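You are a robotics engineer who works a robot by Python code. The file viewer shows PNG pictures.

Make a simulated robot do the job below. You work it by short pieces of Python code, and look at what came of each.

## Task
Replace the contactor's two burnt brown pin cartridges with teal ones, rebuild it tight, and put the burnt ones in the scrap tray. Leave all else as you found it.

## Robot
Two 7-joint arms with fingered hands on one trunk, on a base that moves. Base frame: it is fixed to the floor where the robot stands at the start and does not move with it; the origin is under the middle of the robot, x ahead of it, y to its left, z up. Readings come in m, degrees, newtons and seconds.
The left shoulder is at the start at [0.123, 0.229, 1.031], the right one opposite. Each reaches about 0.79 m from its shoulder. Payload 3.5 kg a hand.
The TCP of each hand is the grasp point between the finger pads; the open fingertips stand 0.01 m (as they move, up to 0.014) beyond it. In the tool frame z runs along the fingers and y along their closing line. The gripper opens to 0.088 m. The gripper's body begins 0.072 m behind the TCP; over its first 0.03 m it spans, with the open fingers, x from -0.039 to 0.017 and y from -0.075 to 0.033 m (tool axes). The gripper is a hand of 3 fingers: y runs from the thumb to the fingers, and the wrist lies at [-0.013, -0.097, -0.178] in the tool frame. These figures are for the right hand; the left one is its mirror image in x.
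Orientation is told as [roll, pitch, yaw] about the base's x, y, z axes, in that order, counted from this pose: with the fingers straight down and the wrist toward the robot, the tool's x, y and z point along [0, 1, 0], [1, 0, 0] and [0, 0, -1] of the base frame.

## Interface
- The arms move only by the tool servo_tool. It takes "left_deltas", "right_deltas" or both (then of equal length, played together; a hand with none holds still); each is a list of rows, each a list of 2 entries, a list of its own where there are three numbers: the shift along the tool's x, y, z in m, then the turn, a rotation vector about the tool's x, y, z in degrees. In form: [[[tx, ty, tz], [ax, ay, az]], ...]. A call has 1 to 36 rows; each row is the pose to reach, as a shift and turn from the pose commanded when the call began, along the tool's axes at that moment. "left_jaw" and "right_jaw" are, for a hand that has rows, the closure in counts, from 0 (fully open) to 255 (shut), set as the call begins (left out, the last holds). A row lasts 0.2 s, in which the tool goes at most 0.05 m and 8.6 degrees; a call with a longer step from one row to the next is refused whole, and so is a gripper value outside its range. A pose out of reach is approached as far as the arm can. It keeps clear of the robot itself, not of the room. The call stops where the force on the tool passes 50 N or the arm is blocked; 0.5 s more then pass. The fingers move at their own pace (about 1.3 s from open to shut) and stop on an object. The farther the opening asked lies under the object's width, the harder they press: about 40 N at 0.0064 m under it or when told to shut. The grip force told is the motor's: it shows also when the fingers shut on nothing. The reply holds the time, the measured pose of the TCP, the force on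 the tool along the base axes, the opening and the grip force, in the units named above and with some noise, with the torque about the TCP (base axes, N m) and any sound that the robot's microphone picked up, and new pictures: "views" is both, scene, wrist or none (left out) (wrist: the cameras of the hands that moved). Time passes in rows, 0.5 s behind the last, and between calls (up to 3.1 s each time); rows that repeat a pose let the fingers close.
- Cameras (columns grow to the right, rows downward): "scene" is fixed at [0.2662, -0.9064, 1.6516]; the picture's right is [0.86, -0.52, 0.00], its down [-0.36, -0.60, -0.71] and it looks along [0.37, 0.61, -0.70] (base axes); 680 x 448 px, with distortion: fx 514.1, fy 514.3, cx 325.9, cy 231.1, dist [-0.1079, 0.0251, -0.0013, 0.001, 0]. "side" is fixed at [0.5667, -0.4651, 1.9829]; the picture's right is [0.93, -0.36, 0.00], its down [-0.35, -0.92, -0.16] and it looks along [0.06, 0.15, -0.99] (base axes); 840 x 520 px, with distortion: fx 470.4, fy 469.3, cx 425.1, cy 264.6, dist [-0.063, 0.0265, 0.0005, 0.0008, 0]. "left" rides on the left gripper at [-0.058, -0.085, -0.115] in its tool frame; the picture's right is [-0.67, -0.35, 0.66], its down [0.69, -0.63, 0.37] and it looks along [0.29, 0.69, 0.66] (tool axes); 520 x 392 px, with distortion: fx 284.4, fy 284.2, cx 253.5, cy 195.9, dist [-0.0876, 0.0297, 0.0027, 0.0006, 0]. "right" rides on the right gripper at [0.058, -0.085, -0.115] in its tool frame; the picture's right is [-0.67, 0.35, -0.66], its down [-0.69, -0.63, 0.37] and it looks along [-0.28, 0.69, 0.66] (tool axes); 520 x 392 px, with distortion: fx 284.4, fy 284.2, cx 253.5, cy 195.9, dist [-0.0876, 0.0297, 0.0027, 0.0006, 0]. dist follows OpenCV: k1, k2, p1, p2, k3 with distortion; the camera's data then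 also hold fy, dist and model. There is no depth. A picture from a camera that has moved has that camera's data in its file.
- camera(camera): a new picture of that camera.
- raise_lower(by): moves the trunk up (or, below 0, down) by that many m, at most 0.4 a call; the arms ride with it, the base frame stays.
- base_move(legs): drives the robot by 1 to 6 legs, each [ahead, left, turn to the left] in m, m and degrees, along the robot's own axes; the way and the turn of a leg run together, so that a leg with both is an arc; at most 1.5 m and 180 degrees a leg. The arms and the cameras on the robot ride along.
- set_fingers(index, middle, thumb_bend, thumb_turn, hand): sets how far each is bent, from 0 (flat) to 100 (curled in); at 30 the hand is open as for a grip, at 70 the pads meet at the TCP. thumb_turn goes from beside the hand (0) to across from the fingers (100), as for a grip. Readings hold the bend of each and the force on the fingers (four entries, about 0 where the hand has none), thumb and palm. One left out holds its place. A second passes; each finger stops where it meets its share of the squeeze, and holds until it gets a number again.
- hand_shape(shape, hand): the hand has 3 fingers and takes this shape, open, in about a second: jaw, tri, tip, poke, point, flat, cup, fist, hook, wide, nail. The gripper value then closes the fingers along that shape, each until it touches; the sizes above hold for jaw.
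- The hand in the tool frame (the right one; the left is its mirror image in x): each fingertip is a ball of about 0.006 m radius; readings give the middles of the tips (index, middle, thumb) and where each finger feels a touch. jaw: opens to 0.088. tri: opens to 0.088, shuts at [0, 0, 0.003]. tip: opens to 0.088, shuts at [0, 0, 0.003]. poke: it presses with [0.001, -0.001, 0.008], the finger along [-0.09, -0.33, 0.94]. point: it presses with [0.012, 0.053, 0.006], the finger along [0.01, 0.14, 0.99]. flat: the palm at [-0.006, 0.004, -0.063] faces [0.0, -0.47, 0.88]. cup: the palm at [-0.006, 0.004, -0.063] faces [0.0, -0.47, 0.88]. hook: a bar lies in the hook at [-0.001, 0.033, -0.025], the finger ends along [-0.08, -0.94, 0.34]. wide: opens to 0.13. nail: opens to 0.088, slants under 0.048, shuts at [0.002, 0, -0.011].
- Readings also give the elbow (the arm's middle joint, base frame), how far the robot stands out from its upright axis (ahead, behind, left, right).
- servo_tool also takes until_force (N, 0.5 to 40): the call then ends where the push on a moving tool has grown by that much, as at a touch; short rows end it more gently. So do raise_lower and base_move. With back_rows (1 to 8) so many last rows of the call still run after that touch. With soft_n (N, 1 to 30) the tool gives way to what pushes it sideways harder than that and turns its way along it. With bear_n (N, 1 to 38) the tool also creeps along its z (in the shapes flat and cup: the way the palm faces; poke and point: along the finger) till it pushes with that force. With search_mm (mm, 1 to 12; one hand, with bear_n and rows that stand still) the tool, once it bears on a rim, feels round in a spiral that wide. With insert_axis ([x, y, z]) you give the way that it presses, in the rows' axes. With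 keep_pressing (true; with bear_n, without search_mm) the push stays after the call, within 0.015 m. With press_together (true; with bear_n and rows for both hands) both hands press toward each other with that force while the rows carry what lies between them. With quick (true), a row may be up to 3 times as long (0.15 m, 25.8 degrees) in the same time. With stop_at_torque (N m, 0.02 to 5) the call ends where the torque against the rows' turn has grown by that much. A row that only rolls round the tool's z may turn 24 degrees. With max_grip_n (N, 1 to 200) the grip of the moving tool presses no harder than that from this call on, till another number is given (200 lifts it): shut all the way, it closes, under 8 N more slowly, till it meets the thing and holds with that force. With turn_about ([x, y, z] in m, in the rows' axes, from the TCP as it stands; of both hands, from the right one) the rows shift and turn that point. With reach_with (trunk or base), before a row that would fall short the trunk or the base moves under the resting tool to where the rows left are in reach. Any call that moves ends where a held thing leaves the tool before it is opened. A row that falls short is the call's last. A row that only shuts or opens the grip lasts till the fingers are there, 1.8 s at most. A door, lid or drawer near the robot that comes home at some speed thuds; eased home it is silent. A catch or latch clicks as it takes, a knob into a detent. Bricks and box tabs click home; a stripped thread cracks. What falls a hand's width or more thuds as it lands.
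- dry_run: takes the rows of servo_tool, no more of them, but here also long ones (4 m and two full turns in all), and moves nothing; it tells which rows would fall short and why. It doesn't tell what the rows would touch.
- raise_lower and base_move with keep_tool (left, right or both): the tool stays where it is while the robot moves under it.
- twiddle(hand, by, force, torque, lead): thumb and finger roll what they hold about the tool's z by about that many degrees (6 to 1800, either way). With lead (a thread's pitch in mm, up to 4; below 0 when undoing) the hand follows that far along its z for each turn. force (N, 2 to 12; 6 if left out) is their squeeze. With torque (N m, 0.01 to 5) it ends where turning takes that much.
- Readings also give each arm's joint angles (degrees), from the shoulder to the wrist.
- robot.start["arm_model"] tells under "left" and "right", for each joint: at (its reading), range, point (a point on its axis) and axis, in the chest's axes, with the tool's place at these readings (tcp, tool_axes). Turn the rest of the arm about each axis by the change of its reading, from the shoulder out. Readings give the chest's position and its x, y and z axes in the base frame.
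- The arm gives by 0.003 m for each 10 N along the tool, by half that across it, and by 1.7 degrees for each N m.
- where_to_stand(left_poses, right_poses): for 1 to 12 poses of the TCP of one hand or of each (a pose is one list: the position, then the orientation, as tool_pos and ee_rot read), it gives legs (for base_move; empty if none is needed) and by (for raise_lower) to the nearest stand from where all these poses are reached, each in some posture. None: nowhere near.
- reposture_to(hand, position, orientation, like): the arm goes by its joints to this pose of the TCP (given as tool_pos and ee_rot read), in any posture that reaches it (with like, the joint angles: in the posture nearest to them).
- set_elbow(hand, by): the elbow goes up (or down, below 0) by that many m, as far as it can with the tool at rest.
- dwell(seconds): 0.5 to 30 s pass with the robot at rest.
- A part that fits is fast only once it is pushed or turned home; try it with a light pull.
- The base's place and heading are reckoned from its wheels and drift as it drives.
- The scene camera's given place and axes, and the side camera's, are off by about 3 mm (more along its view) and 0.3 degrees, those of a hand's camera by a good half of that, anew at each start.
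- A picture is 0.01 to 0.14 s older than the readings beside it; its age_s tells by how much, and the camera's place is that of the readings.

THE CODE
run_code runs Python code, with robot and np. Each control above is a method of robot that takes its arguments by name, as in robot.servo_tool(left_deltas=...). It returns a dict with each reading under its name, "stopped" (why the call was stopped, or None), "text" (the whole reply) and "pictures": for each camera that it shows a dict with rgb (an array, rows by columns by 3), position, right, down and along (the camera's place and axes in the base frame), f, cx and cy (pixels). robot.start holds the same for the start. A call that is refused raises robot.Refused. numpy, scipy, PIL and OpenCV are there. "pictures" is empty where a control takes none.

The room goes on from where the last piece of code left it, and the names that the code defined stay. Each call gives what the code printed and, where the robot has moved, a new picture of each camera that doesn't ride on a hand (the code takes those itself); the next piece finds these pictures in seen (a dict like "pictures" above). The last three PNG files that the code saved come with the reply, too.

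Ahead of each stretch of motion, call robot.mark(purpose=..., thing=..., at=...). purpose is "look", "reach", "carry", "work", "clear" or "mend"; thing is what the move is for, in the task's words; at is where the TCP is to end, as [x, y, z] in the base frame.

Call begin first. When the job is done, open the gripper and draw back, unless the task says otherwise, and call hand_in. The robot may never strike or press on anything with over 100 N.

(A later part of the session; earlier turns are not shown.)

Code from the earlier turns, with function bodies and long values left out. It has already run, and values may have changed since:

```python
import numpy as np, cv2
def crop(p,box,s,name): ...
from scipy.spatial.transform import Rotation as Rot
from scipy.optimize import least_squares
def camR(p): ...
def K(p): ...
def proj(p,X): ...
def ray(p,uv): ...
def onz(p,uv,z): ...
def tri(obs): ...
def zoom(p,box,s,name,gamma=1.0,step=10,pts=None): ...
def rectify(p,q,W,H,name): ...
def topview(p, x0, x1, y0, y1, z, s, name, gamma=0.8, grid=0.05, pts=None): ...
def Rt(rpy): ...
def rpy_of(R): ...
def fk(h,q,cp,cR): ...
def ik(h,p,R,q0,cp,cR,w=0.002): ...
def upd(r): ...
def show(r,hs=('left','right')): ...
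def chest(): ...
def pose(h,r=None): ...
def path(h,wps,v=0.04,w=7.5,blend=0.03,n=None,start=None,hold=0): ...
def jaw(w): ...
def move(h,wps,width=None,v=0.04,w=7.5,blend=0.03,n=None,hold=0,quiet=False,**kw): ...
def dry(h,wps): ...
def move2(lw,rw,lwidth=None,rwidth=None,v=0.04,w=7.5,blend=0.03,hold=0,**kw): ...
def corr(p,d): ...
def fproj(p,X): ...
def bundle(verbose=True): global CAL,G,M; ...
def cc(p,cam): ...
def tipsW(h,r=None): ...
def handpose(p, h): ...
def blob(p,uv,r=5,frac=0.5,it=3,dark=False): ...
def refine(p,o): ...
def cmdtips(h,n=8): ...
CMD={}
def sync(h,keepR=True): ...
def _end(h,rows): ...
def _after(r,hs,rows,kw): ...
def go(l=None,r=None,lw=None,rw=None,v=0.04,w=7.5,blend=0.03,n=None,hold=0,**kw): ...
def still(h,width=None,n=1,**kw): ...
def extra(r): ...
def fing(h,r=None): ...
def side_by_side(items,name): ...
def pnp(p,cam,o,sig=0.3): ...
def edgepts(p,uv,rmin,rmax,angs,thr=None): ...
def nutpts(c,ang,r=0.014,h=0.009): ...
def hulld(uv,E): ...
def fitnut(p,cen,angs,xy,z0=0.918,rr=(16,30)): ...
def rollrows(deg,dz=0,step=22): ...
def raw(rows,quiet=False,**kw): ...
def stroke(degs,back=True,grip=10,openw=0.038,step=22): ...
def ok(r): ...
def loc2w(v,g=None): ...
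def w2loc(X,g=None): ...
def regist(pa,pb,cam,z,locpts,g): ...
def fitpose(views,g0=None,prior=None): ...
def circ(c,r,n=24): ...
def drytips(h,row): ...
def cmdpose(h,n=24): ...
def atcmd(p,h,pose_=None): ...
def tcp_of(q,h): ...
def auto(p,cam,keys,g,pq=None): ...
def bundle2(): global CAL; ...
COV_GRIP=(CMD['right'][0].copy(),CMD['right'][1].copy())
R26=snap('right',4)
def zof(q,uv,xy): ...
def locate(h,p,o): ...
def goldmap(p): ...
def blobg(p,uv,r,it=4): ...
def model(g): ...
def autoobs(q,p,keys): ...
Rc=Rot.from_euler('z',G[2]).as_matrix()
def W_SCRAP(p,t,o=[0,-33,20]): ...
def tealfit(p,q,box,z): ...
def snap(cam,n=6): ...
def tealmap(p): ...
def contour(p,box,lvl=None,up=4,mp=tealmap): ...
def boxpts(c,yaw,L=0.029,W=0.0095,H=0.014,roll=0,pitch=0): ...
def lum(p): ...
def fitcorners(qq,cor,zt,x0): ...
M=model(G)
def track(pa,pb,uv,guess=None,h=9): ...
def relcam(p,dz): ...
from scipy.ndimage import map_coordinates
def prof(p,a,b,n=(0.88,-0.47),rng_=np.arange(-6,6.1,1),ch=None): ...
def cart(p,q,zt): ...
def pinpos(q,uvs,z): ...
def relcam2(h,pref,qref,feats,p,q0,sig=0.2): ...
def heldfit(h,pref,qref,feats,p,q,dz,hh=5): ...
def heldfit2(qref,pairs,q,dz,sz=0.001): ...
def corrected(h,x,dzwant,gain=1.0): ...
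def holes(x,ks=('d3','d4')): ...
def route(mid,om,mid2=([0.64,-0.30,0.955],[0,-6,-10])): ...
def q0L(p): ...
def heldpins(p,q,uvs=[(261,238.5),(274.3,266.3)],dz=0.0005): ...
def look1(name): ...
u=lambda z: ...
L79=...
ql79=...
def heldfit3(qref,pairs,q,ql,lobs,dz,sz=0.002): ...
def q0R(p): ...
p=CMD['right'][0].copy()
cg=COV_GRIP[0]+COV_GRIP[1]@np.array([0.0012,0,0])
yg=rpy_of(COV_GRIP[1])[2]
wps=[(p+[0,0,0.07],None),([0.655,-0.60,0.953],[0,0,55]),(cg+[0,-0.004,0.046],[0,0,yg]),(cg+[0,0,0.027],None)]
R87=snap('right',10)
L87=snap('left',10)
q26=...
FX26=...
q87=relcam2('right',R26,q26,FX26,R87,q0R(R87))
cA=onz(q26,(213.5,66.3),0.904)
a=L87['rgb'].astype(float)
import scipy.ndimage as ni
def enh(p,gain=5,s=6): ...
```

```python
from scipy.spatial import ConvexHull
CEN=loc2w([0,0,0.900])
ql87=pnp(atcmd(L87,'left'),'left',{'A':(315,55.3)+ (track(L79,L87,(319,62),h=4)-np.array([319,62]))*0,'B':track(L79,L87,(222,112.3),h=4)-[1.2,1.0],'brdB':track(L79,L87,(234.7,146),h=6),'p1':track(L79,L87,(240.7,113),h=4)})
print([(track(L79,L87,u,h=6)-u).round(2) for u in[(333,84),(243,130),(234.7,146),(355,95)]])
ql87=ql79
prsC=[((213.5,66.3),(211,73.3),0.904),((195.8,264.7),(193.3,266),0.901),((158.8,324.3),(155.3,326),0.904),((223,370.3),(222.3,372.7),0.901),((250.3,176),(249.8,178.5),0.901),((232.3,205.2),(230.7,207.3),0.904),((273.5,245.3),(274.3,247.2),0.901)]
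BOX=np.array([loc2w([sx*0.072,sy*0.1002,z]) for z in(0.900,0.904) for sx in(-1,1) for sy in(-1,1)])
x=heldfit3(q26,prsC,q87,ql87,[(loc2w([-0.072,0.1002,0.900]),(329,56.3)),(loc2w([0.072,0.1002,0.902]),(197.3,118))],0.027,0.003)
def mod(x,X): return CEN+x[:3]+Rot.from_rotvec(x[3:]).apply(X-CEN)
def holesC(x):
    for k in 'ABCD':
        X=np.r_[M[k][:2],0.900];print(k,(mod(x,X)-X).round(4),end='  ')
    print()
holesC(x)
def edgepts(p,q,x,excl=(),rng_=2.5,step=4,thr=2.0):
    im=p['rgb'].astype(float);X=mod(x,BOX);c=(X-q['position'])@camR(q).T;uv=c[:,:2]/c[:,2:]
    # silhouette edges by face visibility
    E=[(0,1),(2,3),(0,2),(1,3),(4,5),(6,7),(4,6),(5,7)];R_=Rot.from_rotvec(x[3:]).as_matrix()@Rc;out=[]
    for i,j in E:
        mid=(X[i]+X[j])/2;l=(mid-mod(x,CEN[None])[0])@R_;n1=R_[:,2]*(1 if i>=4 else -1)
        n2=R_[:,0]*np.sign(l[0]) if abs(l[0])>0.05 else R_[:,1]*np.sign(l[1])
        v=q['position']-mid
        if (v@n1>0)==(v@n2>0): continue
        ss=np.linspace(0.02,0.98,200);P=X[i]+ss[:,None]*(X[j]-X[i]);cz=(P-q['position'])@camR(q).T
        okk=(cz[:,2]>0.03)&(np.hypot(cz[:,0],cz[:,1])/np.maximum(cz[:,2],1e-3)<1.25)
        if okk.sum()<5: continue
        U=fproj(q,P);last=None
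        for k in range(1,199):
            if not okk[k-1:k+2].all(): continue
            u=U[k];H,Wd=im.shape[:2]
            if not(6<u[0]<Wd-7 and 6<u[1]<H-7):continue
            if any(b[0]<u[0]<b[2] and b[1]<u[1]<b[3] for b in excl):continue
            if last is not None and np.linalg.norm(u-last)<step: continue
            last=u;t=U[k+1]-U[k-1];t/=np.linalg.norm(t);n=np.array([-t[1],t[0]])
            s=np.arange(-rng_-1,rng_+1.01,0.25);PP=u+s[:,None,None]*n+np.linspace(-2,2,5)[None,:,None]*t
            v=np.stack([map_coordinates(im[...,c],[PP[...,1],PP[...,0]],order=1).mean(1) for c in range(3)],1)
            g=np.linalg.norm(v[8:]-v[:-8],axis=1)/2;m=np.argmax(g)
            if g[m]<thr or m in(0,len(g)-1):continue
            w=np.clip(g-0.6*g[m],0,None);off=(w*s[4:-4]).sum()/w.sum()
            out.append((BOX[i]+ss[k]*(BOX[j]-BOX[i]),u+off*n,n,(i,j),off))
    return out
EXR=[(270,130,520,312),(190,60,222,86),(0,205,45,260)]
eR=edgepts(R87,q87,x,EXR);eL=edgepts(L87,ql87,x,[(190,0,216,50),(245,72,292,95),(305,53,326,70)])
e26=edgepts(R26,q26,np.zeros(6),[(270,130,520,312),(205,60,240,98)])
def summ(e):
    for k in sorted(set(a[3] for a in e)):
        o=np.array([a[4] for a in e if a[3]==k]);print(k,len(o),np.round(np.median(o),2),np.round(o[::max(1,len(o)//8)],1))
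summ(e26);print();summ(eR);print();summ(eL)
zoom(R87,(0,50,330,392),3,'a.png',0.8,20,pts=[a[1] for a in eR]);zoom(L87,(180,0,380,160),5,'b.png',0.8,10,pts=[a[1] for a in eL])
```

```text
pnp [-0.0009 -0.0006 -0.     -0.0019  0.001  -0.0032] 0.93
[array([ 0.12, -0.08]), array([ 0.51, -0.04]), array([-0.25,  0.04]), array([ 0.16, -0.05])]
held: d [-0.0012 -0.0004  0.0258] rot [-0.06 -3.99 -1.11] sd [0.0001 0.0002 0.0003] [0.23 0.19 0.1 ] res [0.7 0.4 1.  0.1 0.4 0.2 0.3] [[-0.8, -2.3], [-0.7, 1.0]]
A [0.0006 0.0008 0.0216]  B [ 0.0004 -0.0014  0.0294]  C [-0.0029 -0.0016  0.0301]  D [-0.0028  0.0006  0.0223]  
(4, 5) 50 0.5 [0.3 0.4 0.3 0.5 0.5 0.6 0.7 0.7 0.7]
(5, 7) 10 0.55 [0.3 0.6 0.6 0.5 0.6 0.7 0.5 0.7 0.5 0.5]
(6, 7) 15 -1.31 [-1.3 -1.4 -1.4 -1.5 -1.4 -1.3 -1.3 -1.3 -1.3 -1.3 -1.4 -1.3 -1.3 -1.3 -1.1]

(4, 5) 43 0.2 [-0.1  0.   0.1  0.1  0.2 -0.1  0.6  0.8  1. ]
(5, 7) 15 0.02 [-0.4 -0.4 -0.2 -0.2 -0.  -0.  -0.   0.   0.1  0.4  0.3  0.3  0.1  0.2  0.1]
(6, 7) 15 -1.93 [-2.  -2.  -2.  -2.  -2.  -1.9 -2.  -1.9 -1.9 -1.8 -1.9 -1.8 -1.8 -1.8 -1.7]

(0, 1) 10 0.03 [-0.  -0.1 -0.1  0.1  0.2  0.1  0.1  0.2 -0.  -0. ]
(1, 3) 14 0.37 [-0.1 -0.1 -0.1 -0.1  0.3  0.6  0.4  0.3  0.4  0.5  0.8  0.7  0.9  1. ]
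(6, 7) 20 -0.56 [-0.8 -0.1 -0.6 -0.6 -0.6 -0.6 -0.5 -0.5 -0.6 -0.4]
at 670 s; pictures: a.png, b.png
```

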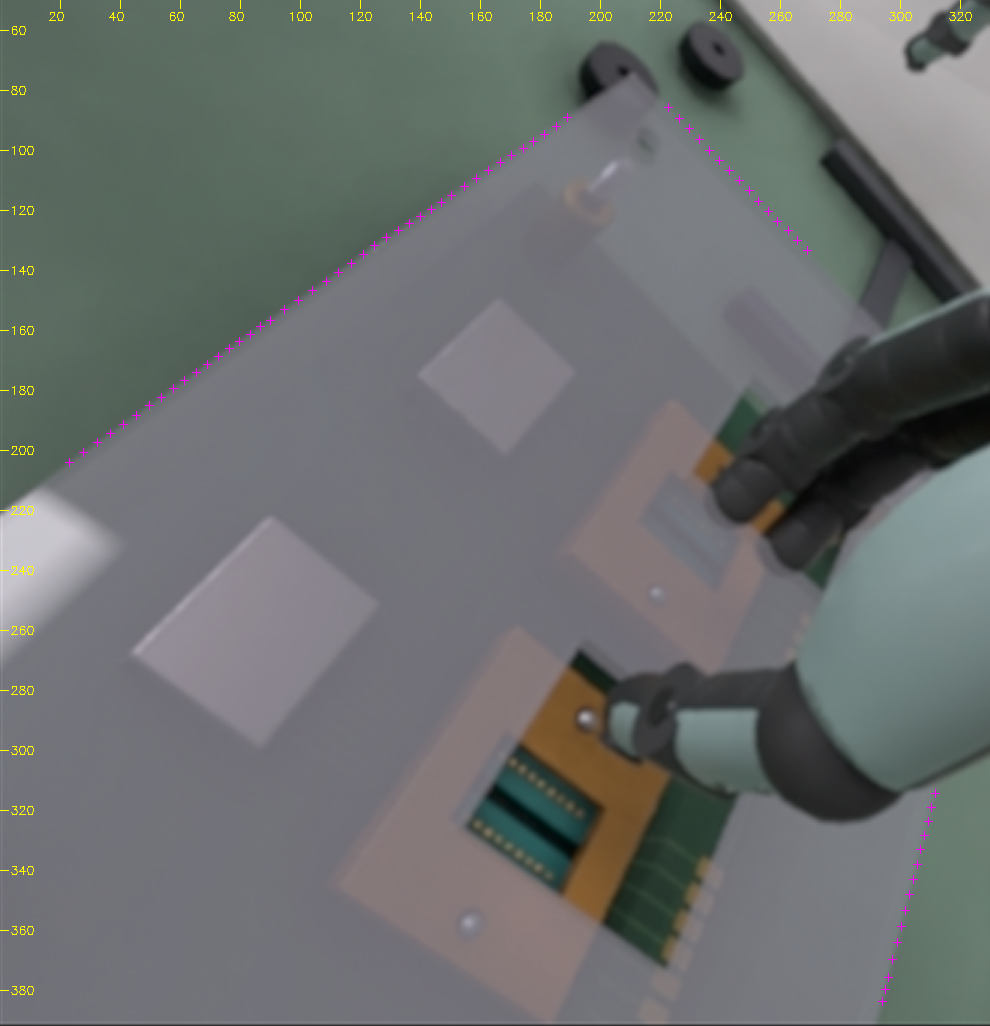

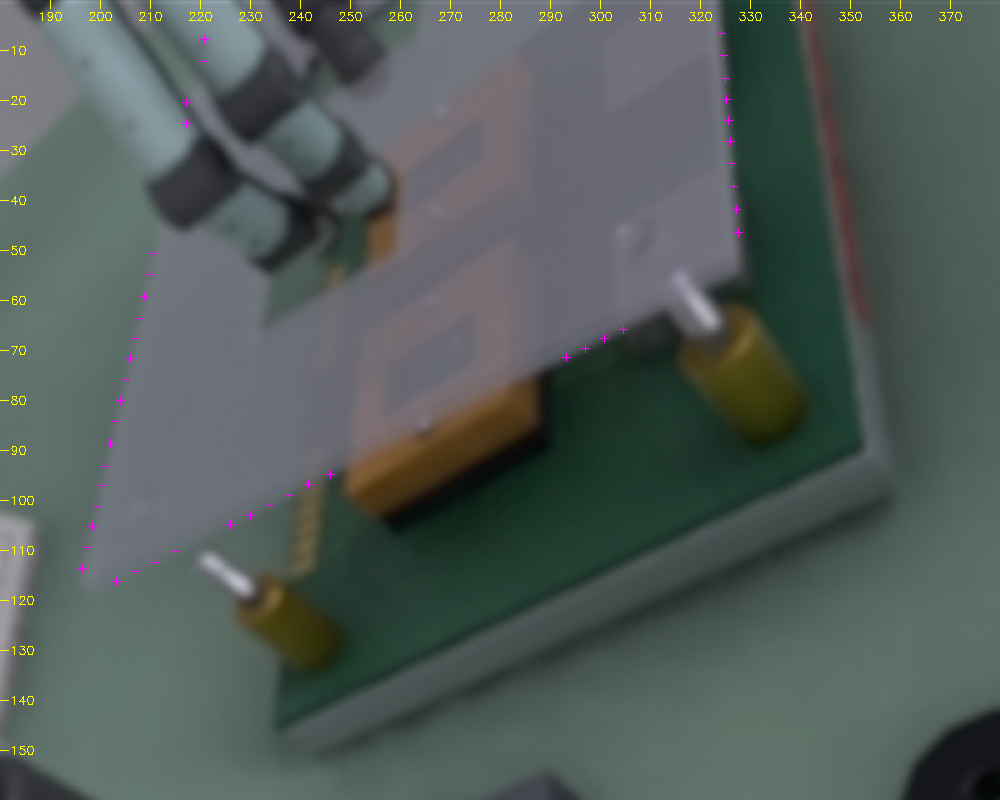

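```python
BIAS={k:np.median([a[4] for a in e26 if a[3]==k]) for k in set(a[3] for a in e26)}
WIN=[(onz(q26,a,z)) for a,b,z in prsC[1:]]
def coverfit(Rp,q,Lp,ql,x0,win=None,exl=[(190,0,226,50),(245,72,292,100),(305,50,330,75)],exr=EXR,verbose=True):
    x=x0.copy()
    for it in range(3):
        eR=edgepts(Rp,q,x,exr);eL=edgepts(Lp,ql,x,exl) if Lp is not None else []
        def arr(e): return np.array([a[0] for a in e]),np.array([a[1] for a in e]),np.array([a[2] for a in e])
        XR,UR,NR=arr(eR);bR=np.array([BIAS.get(a[3],0) for a in eR])
        wR=np.array([min(1,np.sqrt(10/sum(b[3]==a[3] for b in eR))) for a in eR])
        if eL: XL,UL,NL=arr(eL);wL=np.array([min(1,np.sqrt(5/sum(b[3]==a[3] for b in eL))) for a in eL])
        def res(x):
            o=[(((UR-fproj(q,mod(x,XR)))*NR).sum(1)-bR)*wR/0.5]
            if eL:o.append(((UL-fproj(ql,mod(x,XL)))*NL).sum(1)*wL/0.9)
            if win is not None:
                for X,u in zip(WIN,win):
                    if u is not None:o.append((fproj(q,mod(x,X[None]))[0]-u)/0.4)
            o.append((x-x0)/np.repeat([0.004,0.04],3))
            return np.concatenate(o)
        s=least_squares(res,x,x_scale=1e-3,loss='soft_l1');x=s.x
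    sd=np.sqrt(np.diag(np.linalg.inv(s.jac.T@s.jac)))
    print('cover d',x[:3].round(4),'rot',np.degrees(x[3:]).round(2),'sd',sd[:3].round(4),np.degrees(sd[3:]).round(2));holesC(x)
    if verbose:
        print({k:round(float(np.median([a[4] for a in eR if a[3]==k])-BIAS.get(k,0)),2) for k in set(a[3] for a in eR)},{k:round(float(np.median([a[4] for a in eL if a[3]==k])),2) for k in set(a[3] for a in eL)})
        if win is not None: print([(fproj(q,mod(x,X[None]))[0]-u).round(1).tolist() for X,u in zip(WIN,win) if u is not None])
    return x
win87=[b for a,b,z in prsC[1:]]
x=coverfit(R87,q87,L87,ql87,x,win87);x87=x.copy()
t,Rr=corrected('right',x,0.0185);print(t-CMD['right'][0],rpy_of(Rr))
P87=CMD['right']
robot.mark(purpose='carry',thing='cover',at=t.tolist())
r=go(r=[(t,Rr)],n=5);fing('right')
R88=snap('right',10);L88=snap('left',10)
q88=relcam2('right',R26,q26,FX26[:-1],R88,q0R(R88))
def carry_x(x,qa,qb):
    pa,Ra=tcp_of(qa,'right');pb,Rb=tcp_of(qb,'right');Q=Rb@Ra.T
    return np.r_[pb+Q@(CEN+x[:3]-pa)-CEN,(Rot.from_matrix(Q)*Rot.from_rotvec(x[3:])).as_rotvec()]
x0=carry_x(x87,q87,q88);holesC(x0)
side_by_side([(R87,(150,170,285,380),4,0.8,5),(R88,(150,170,285,380),4,0.8,5)],'a.png')
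zoom(L88,(180,0,380,160),5,'b.png',0.8,10)
x=coverfit(R88,q88,L88,ql87,x0)
```

```text
cover d [-0.0012 -0.0004  0.0258] rot [-0.01 -3.55 -1.16] sd [0.0001 0.0001 0.0001] [0.11 0.15 0.1 ]
A [0.0006 0.0008 0.0221]  B [ 0.0005 -0.0014  0.0291]  C [-0.003  -0.0016  0.0296]  D [-0.0029  0.0007  0.0226]  
{(6, 7): -0.07, (4, 5): 0.01, (5, 7): -0.01} {(0, 1): -0.31, (6, 7): -0.24, (1, 3): 0.43}
[[0.3, 0.4], [-0.3, -1.1], [-0.3, -0.1], [-0.1, 0.4], [0.1, 0.2], [0.1, 0.0]]
[ 0.0015  0.0006 -0.008 ] [ 3.5379 -0.2322 94.2165]
t 670.9 stopped: None
  right [0.6359, -0.4818, 0.9236] [3.5, -0.3, 94.2] F [0.3, 0.0, -0.6] T [0.0, -0.01, -0.02] w 0.0273 g 28.3 q [82.7, 39.4, -56.0, 66.9, 135.4, -90.9, -27.2]
   >> right_touch: [[0.0061, 0.0182, 0.003], [-0.0087, 0.0178, 0.0032], [0.0012, -0.0216, 0.0032]]
   cmd {'right': array([ 0.6351, -0.4834,  0.9235])}
   right tips [[0.0063, 0.0213, 0.0028], [-0.0088, 0.0216, 0.0025], [0.0014, -0.0258, 0.0033]] ff [18.1, 10.1, 0.0, 0.0, 28.1, 0.0] bend [56.0, 56.0, 55.0, 100.0]
tcp [ 0.6358 -0.4821  0.923 ] [ 3.56 -0.06 94.28] res [0.3 0.1 0.1 0.3 0.2 0.1 0.3 0.2 0.4 0.2]
A [0.0002 0.0002 0.0183]  B [0.0002 0.0006 0.0182]  C [0.0007 0.0006 0.0182]  D [0.0007 0.0003 0.0183]  
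cover d [ 0.0007 -0.0001  0.0182] rot [ 0.1  -0.06  0.64] sd [0.0001 0.0004 0.0002] [0.18 0.27 0.12]
A [-0.0002 -0.0008  0.0183]  B [-0.0003  0.0005  0.0184]  C [0.0016 0.0006 0.0181]  D [ 0.0017 -0.0006  0.018 ]  
{(6, 7): -0.01, (4, 5): 0.0, (5, 7): -0.0} {(0, 1): -0.07, (6, 7): -0.38, (4, 6): 0.37, (1, 3): 0.09}
at 671 s; pictures: scene, side, a.png, b.png
```

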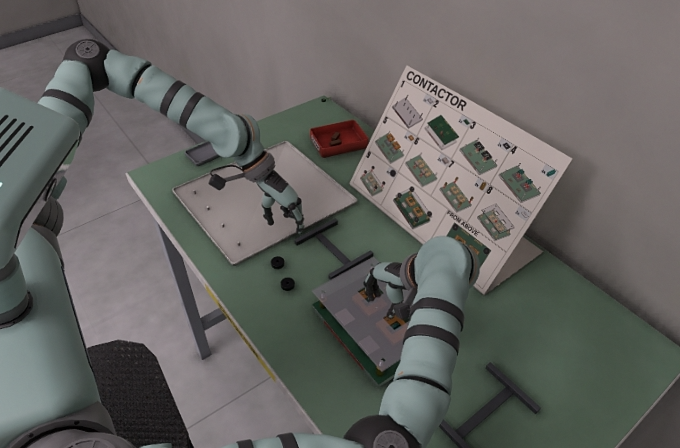

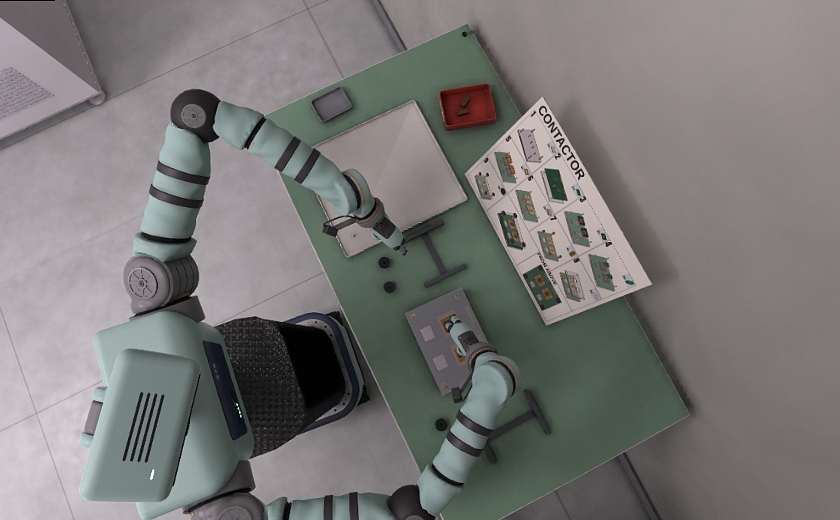

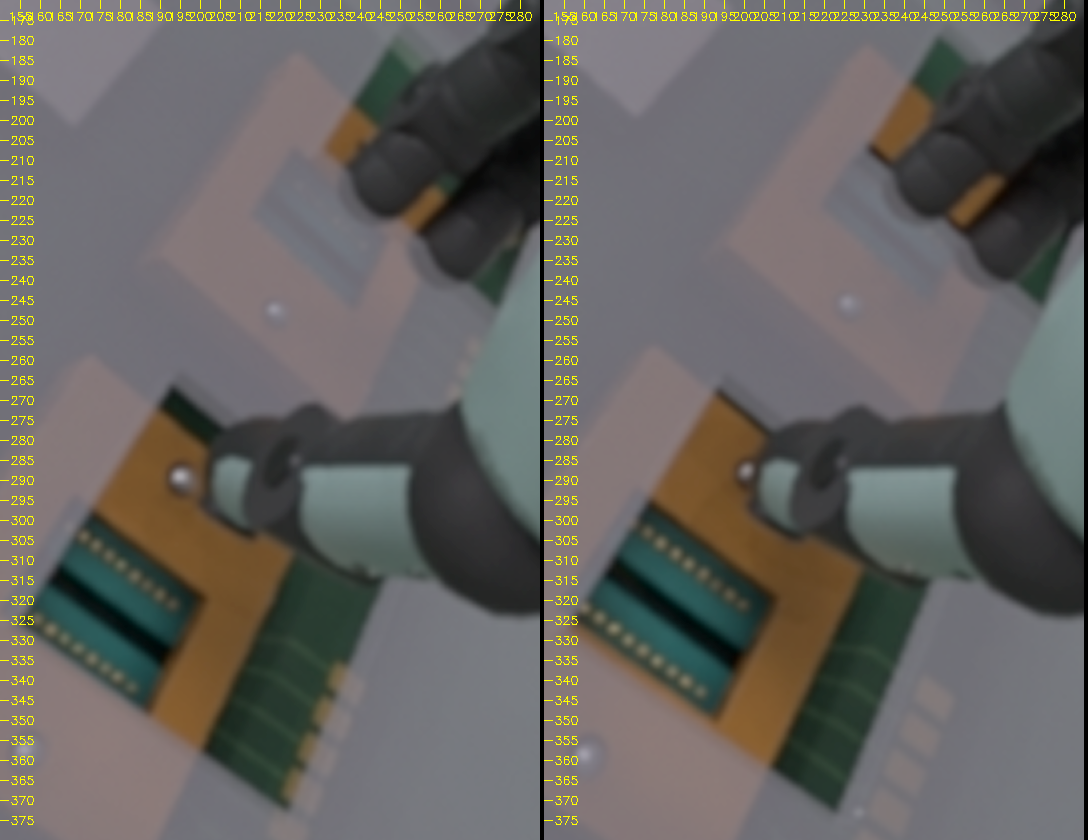

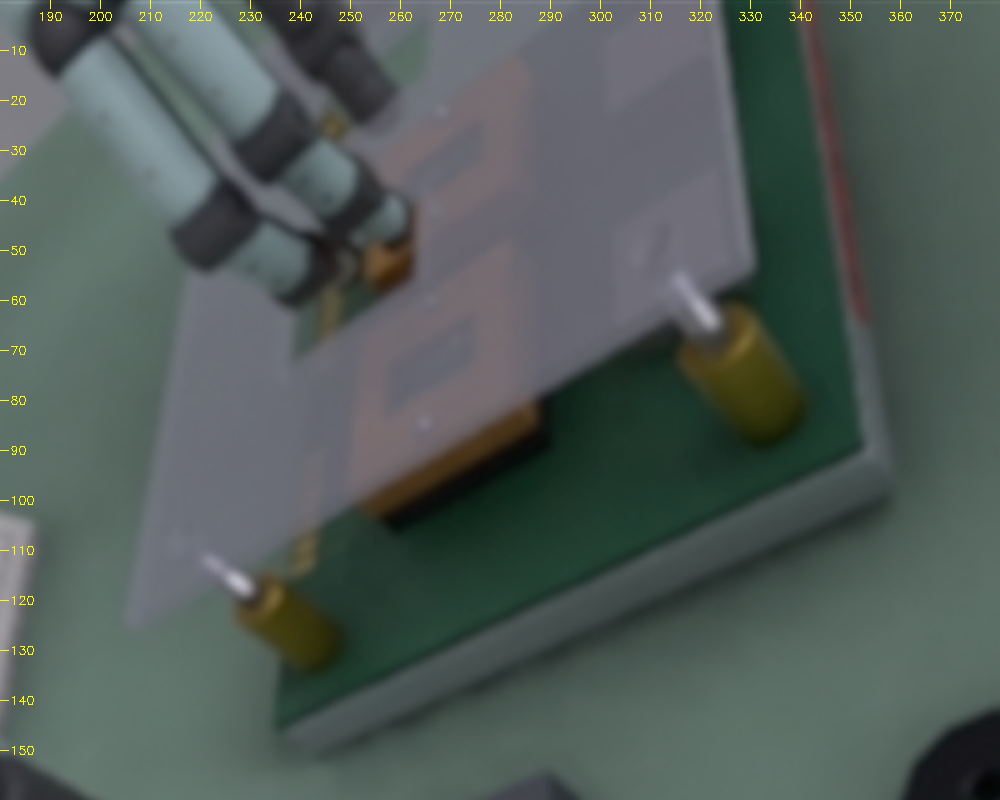

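```python
side_by_side([(R87,(150,255,250,380),6,0.8,5),(R88,(150,255,250,380),6,0.8,5)],'b.png')
side_by_side([(R87,(222,168,285,252),8,0.8,5),(R88,(222,168,285,252),8,0.8,5)],'c.png')
S88=snap('scene',14)
side_by_side([(S88,(365,350,400,385),14,0.9,5),(S88,(305,280,340,315),14,0.9,5),(R88,(195,70,235,120),10,0.9,5)],'a.png')
```

```text
at 671 s; pictures: b.png, c.png, a.png
```

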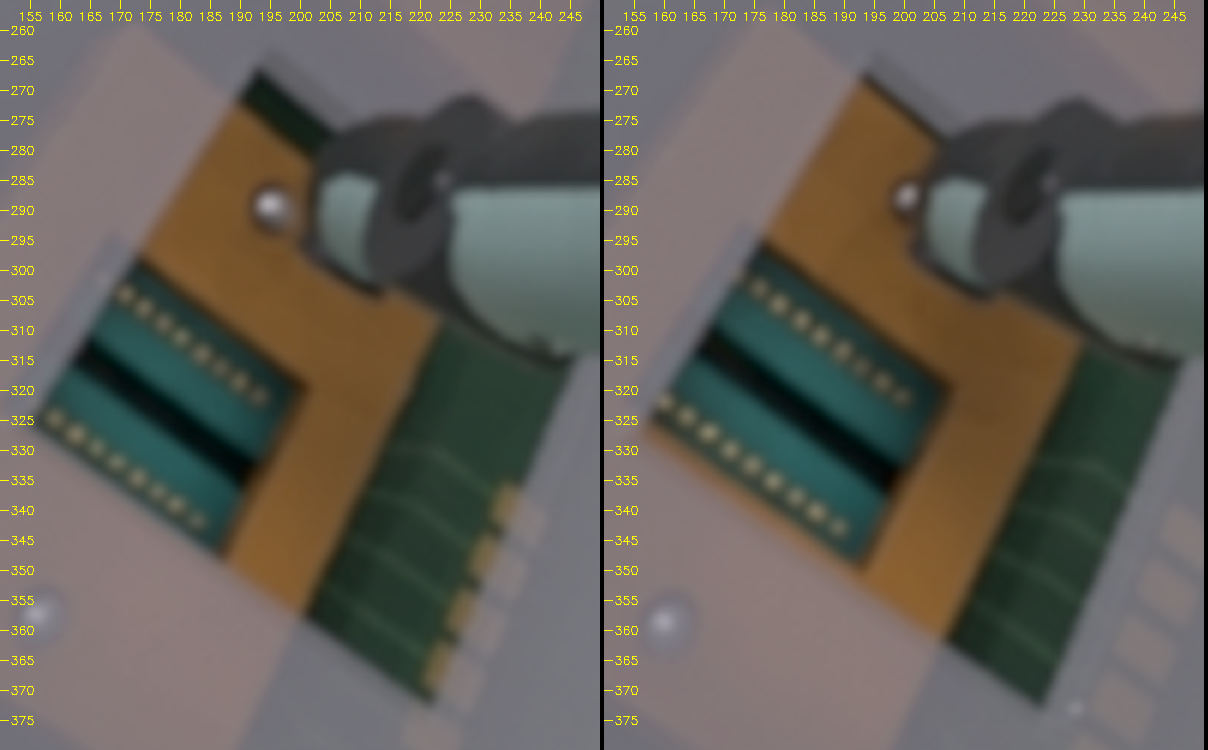

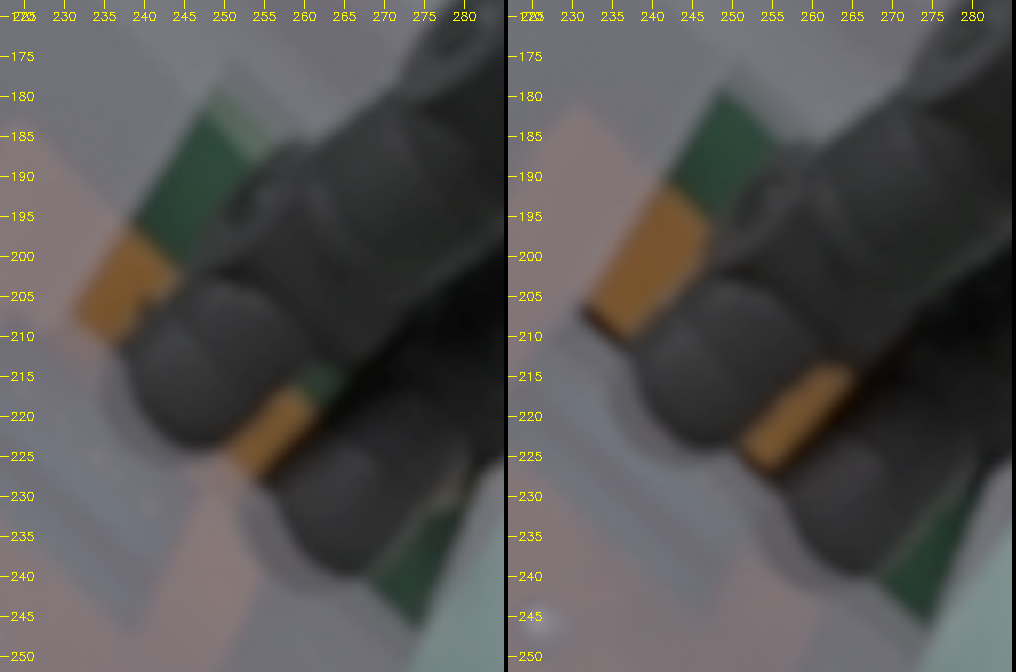

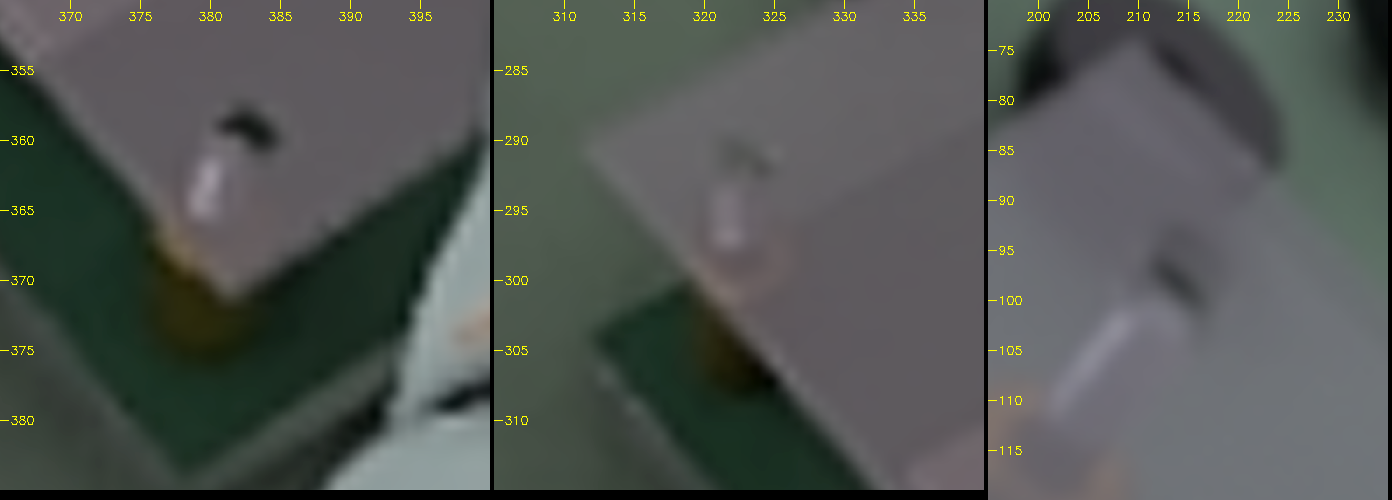

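```python
win88=[(193.3,266.5),(156.3,326.3),(223.3,373),(249.5,178.7),(230.7,207.4),(274.3,247.2)]
x=coverfit(R88,q88,L88,ql87,x,win88);x88=x.copy()
x2=x.copy();x2[:2]*=0.7;x2[3:5]=0;x2[5]*=0.85
t,Rr=corrected('right',x2,0.0168);print(t-CMD['right'][0],rpy_of(Rr))
r=go(r=[(t,Rr)],n=3);fing('right')
def lookC(name,xp,qp,Rprev,winp):
    R=snap('right',10);L=snap('left',10);S=snap('scene',12);g=globals();g['R'+name]=R;g['L'+name]=L;g['S'+name]=S
    q=relcam2('right',R26,q26,FX26[:-1],R,q0R(R));g['q'+name]=q
    x0=carry_x(xp,qp,q)
    x=coverfit(R,q,L,ql87,x0)
    side_by_side([(S,(365,350,400,385),12,0.9,5),(S,(305,280,340,315),12,0.9,5),(R,(195,70,240,120),10,0.9,5)],'a.png')
    zoom(L,(190,25,345,140),6,'b.png',0.8,10)
    return x,q
x89,q89=lookC('89',x88,q88,R88,win88)
```

```text
cover d [0.0007 0.0003 0.0182] rot [ 0.03 -0.1   0.67] sd [0.0001 0.0001 0.0001] [0.11 0.14 0.09]
A [-0.0003 -0.0004  0.0181]  B [-0.0004  0.0009  0.0183]  C [0.0016 0.001  0.0183]  D [ 0.0017 -0.0003  0.0181]  
{(6, 7): -0.01, (4, 5): 0.06, (5, 7): 0.07} {(0, 1): 0.1, (6, 7): -0.32, (4, 6): 0.37, (1, 3): 0.45}
[[0.7, 0.7], [-0.3, -0.1], [-0.1, -0.0], [-0.2, 0.1], [-0.0, 0.4], [0.3, -0.2]]
[-0.0005 -0.0003 -0.0014] [ 3.5379 -0.2322 93.6483]
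t 671.6 stopped: None
  right [0.6343, -0.4838, 0.9223] [3.4, -0.2, 93.7] F [-0.4, 0.0, -1.3] T [0.0, 0.0, 0.0] w 0.0273 g 27.9 q [82.4, 39.6, -56.1, 67.3, 134.9, -90.4, -26.9]
   >> right_touch: [[0.0064, 0.0185, 0.0029], [-0.0085, 0.0185, 0.0031], [0.0012, -0.0217, 0.0038]]
   cmd {'right': array([ 0.6347, -0.4837,  0.9221])}
   right tips [[0.0063, 0.0213, 0.0028], [-0.0088, 0.0216, 0.0025], [0.0014, -0.0258, 0.0033]] ff [18.0, 10.3, 0.0, 0.0, 28.2, 0.0] bend [56.0, 56.0, 55.0, 100.0]
tcp [ 0.6353 -0.4826  0.9212] [ 3.52 -0.04 93.81] res [0.2 0.3 0.1 0.3 0.2 0.1 0.4 0.2 0.4 0.2]
cover d [ 0.0005 -0.0002  0.0164] rot [-0.07  0.21  0.78] sd [0.0001 0.0004 0.0002] [0.18 0.27 0.12]
A [-0.0006 -0.0011  0.0165]  B [-0.0007  0.0004  0.0161]  C [0.0016 0.0006 0.0163]  D [ 0.0017 -0.0009  0.0167]  
{(6, 7): 0.0, (4, 5): -0.01, (5, 7): 0.05} {(0, 1): 0.06, (6, 7): -0.33, (4, 6): -0.26, (1, 3): -0.07}
at 672 s; pictures: scene, side, a.png, b.png
```

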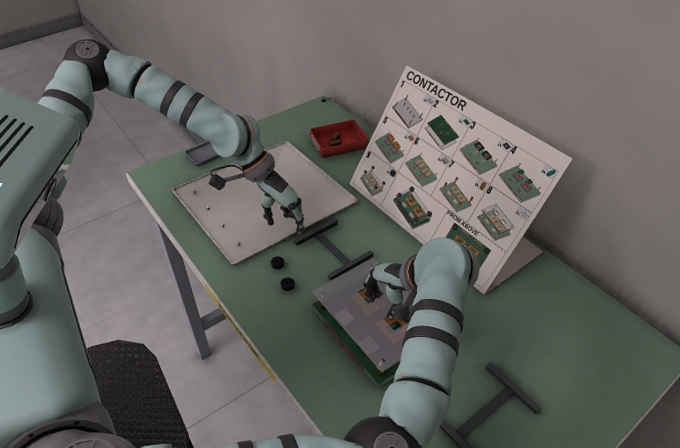

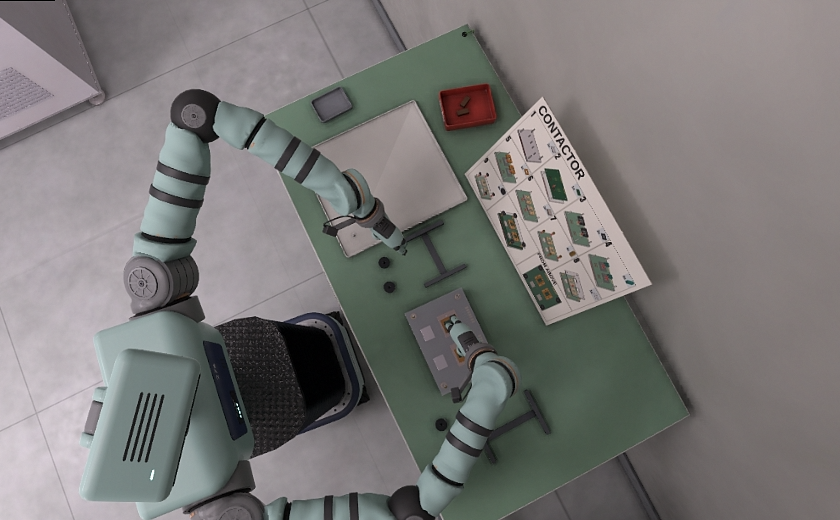

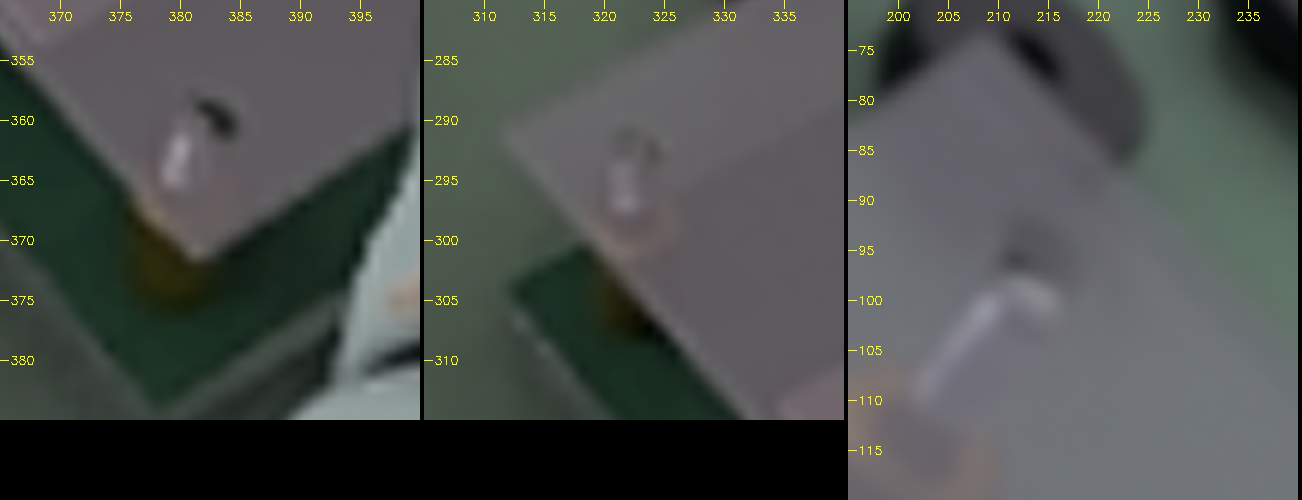

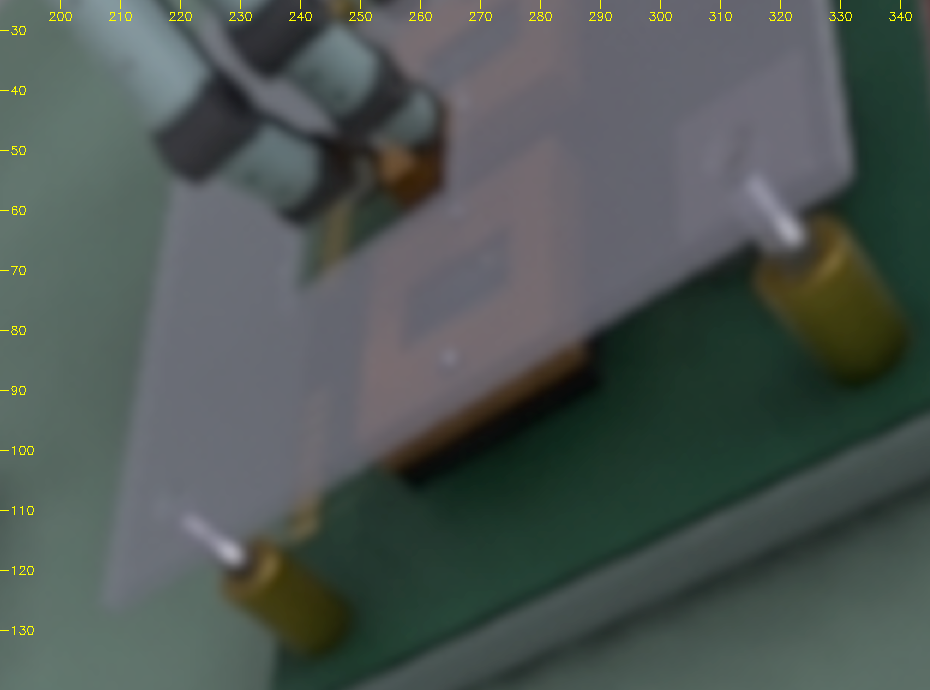

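```python
p,R=CMD['right'];Rr=Rot.from_euler('z',-0.85,degrees=True).as_matrix()@R
r=go(r=[(p+[-0.0002,0,0],Rr)],n=4);fing('right')
x90,q90=lookC('90',x89,q89,R89,None)
```

```text
t 672.6 stopped: None
  right [0.6338, -0.484, 0.9224] [3.5, -0.3, 92.7] F [0.0, -0.2, -1.3] T [0.03, -0.05, 0.02] w 0.0273 g 28.3 q [82.2, 40.0, -56.1, 68.1, 134.4, -89.5, -26.0]
   >> right_touch: [[0.0058, 0.0179, 0.0032], [-0.0092, 0.0177, 0.0028], [0.001, -0.0214, 0.0031]]
   cmd {'right': array([ 0.6345, -0.4837,  0.9221])}
   right tips [[0.0063, 0.0213, 0.0028], [-0.0088, 0.0216, 0.0025], [0.0014, -0.0258, 0.0033]] ff [18.0, 10.4, 0.1, 0.0, 28.3, 0.0] bend [56.0, 56.0, 55.0, 100.0]
tcp [ 0.6348 -0.4827  0.921 ] [ 3.63 -0.15 92.88] res [0.2 0.2 0.2 0.3 0.3 0.1 0.5 0.3 0.5 0.3]
cover d [ 0.     -0.0005  0.0162] rot [ 0.16 -0.1  -0.2 ] sd [0.0001 0.0004 0.0002] [0.18 0.26 0.12]
A [ 0.0003 -0.0002  0.0163]  B [ 0.0003 -0.0006  0.0166]  C [-0.0003 -0.0007  0.0161]  D [-0.0003 -0.0003  0.0159]  
{(6, 7): 0.03, (4, 5): -0.01, (5, 7): 0.02} {(0, 1): 0.02, (6, 7): -0.22, (4, 6): 0.31, (1, 3): 0.03}
at 673 s; pictures: scene, side, a.png, b.png
```

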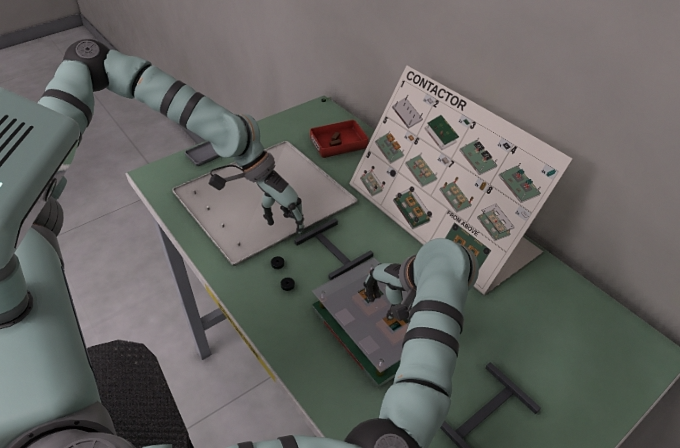

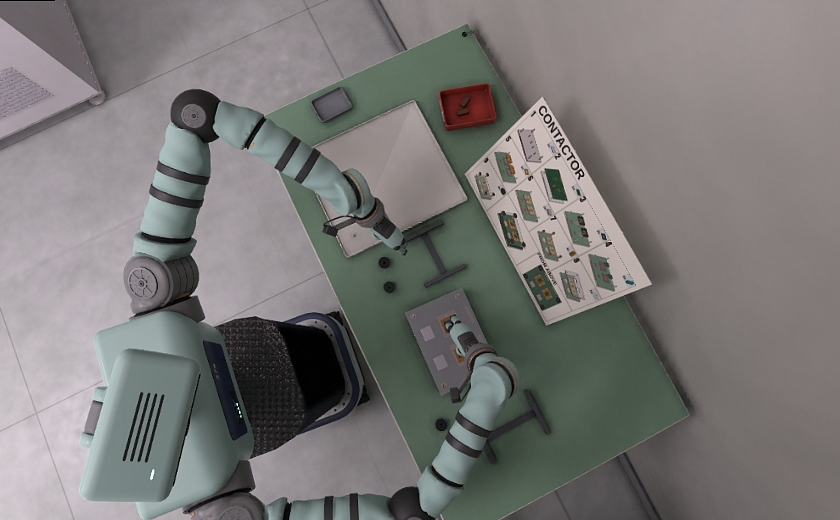

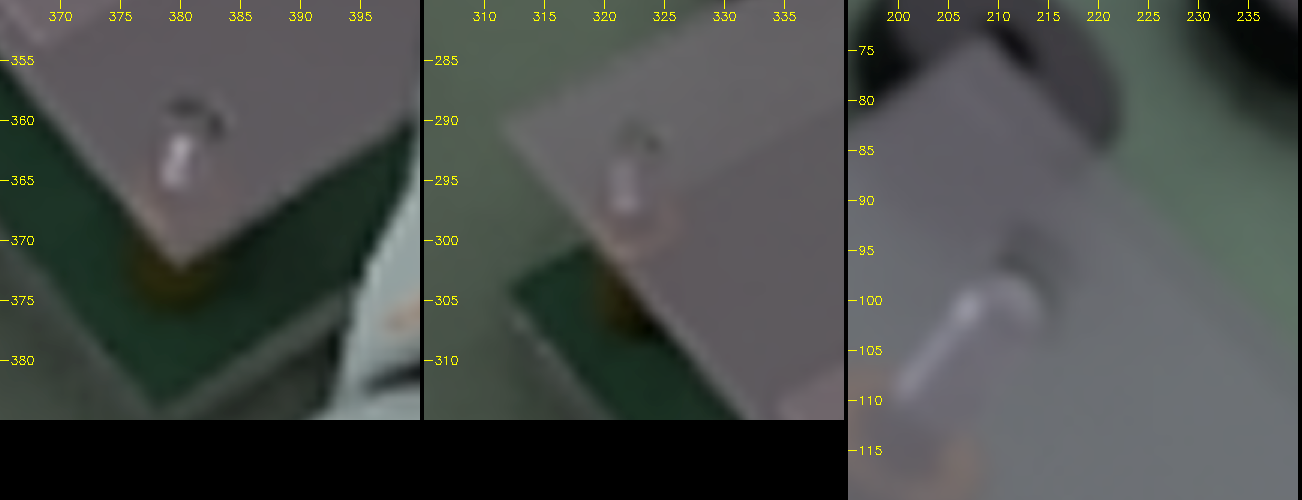

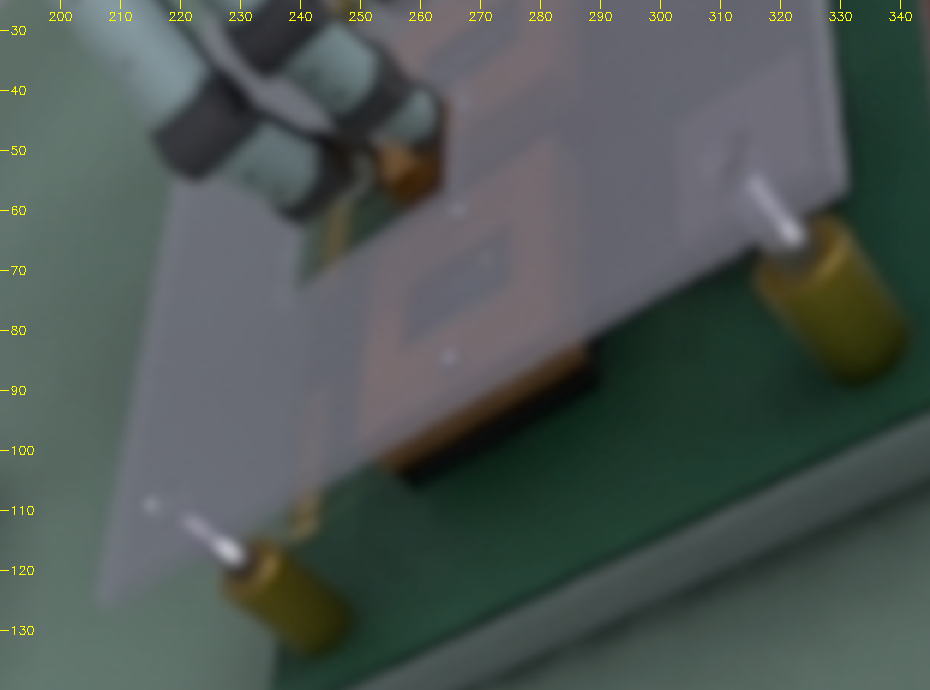

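```python
p=CMD['right'][0].copy()
robot.mark(purpose='carry',thing='cover',at=[p[0],p[1],0.905])
r=go(r=[(p+[0,0,-0.0185],None)],v=0.0018,blend=0,until_force=3);fing('right')
x91,q91=lookC('91',x90,q90,R90,None)
```

```text
t 675.1 stopped: stopped in row 10 (right hand): the force on the tool changed by as much as was asked; the commanded pose now lies on the row's line, as far along as the tool got
  right [0.6354, -0.4821, 0.9084] [3.5, -0.2, 92.7] F [0.1, -0.1, -1.1] T [0.03, -0.01, -0.01] w 0.0273 g 27.7 q [81.0, 39.3, -56.1, 67.7, 133.1, -88.7, -27.1]
   >> right_touch: [[0.0059, 0.0184, 0.0021], [-0.0085, 0.0192, 0.0033], [0.0013, -0.0217, 0.0032]]
   >> stopped in row 10 (right hand): the force on the tool changed by as much as was asked; the commanded pose now lies on the row's line, as far along as the tool got
   cmd {'right': array([ 0.6352, -0.4833,  0.9087])}
   right tips [[0.0063, 0.0213, 0.0028], [-0.0088, 0.0216, 0.0025], [0.0014, -0.0258, 0.0033]] ff [18.0, 10.5, 0.1, 0.1, 28.4, 0.0] bend [56.0, 56.0, 55.0, 100.0]
tcp [ 0.635  -0.4825  0.9086] [ 3.49 -0.08 92.77] res [0.1 0.2 0.3 0.  0.3 0.1 0.3 0.1 0.2 0.2]
cover d [0.0004 0.0002 0.0035] rot [ 0.03 -1.39 -0.04] sd [0.0001 0.0003 0.0002] [0.19 0.28 0.12]
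A [0.0005 0.0003 0.0021]  B [0.0005 0.0002 0.0048]  C [0.0004 0.0002 0.0049]  D [0.0004 0.0003 0.0022]  
{(6, 7): 0.02, (4, 5): -0.02, (5, 7): 0.12} {(0, 1): -0.05, (6, 7): -0.54, (4, 6): -0.44, (1, 3): -0.03}
at 675 s; pictures: scene, side, a.png, b.png
```

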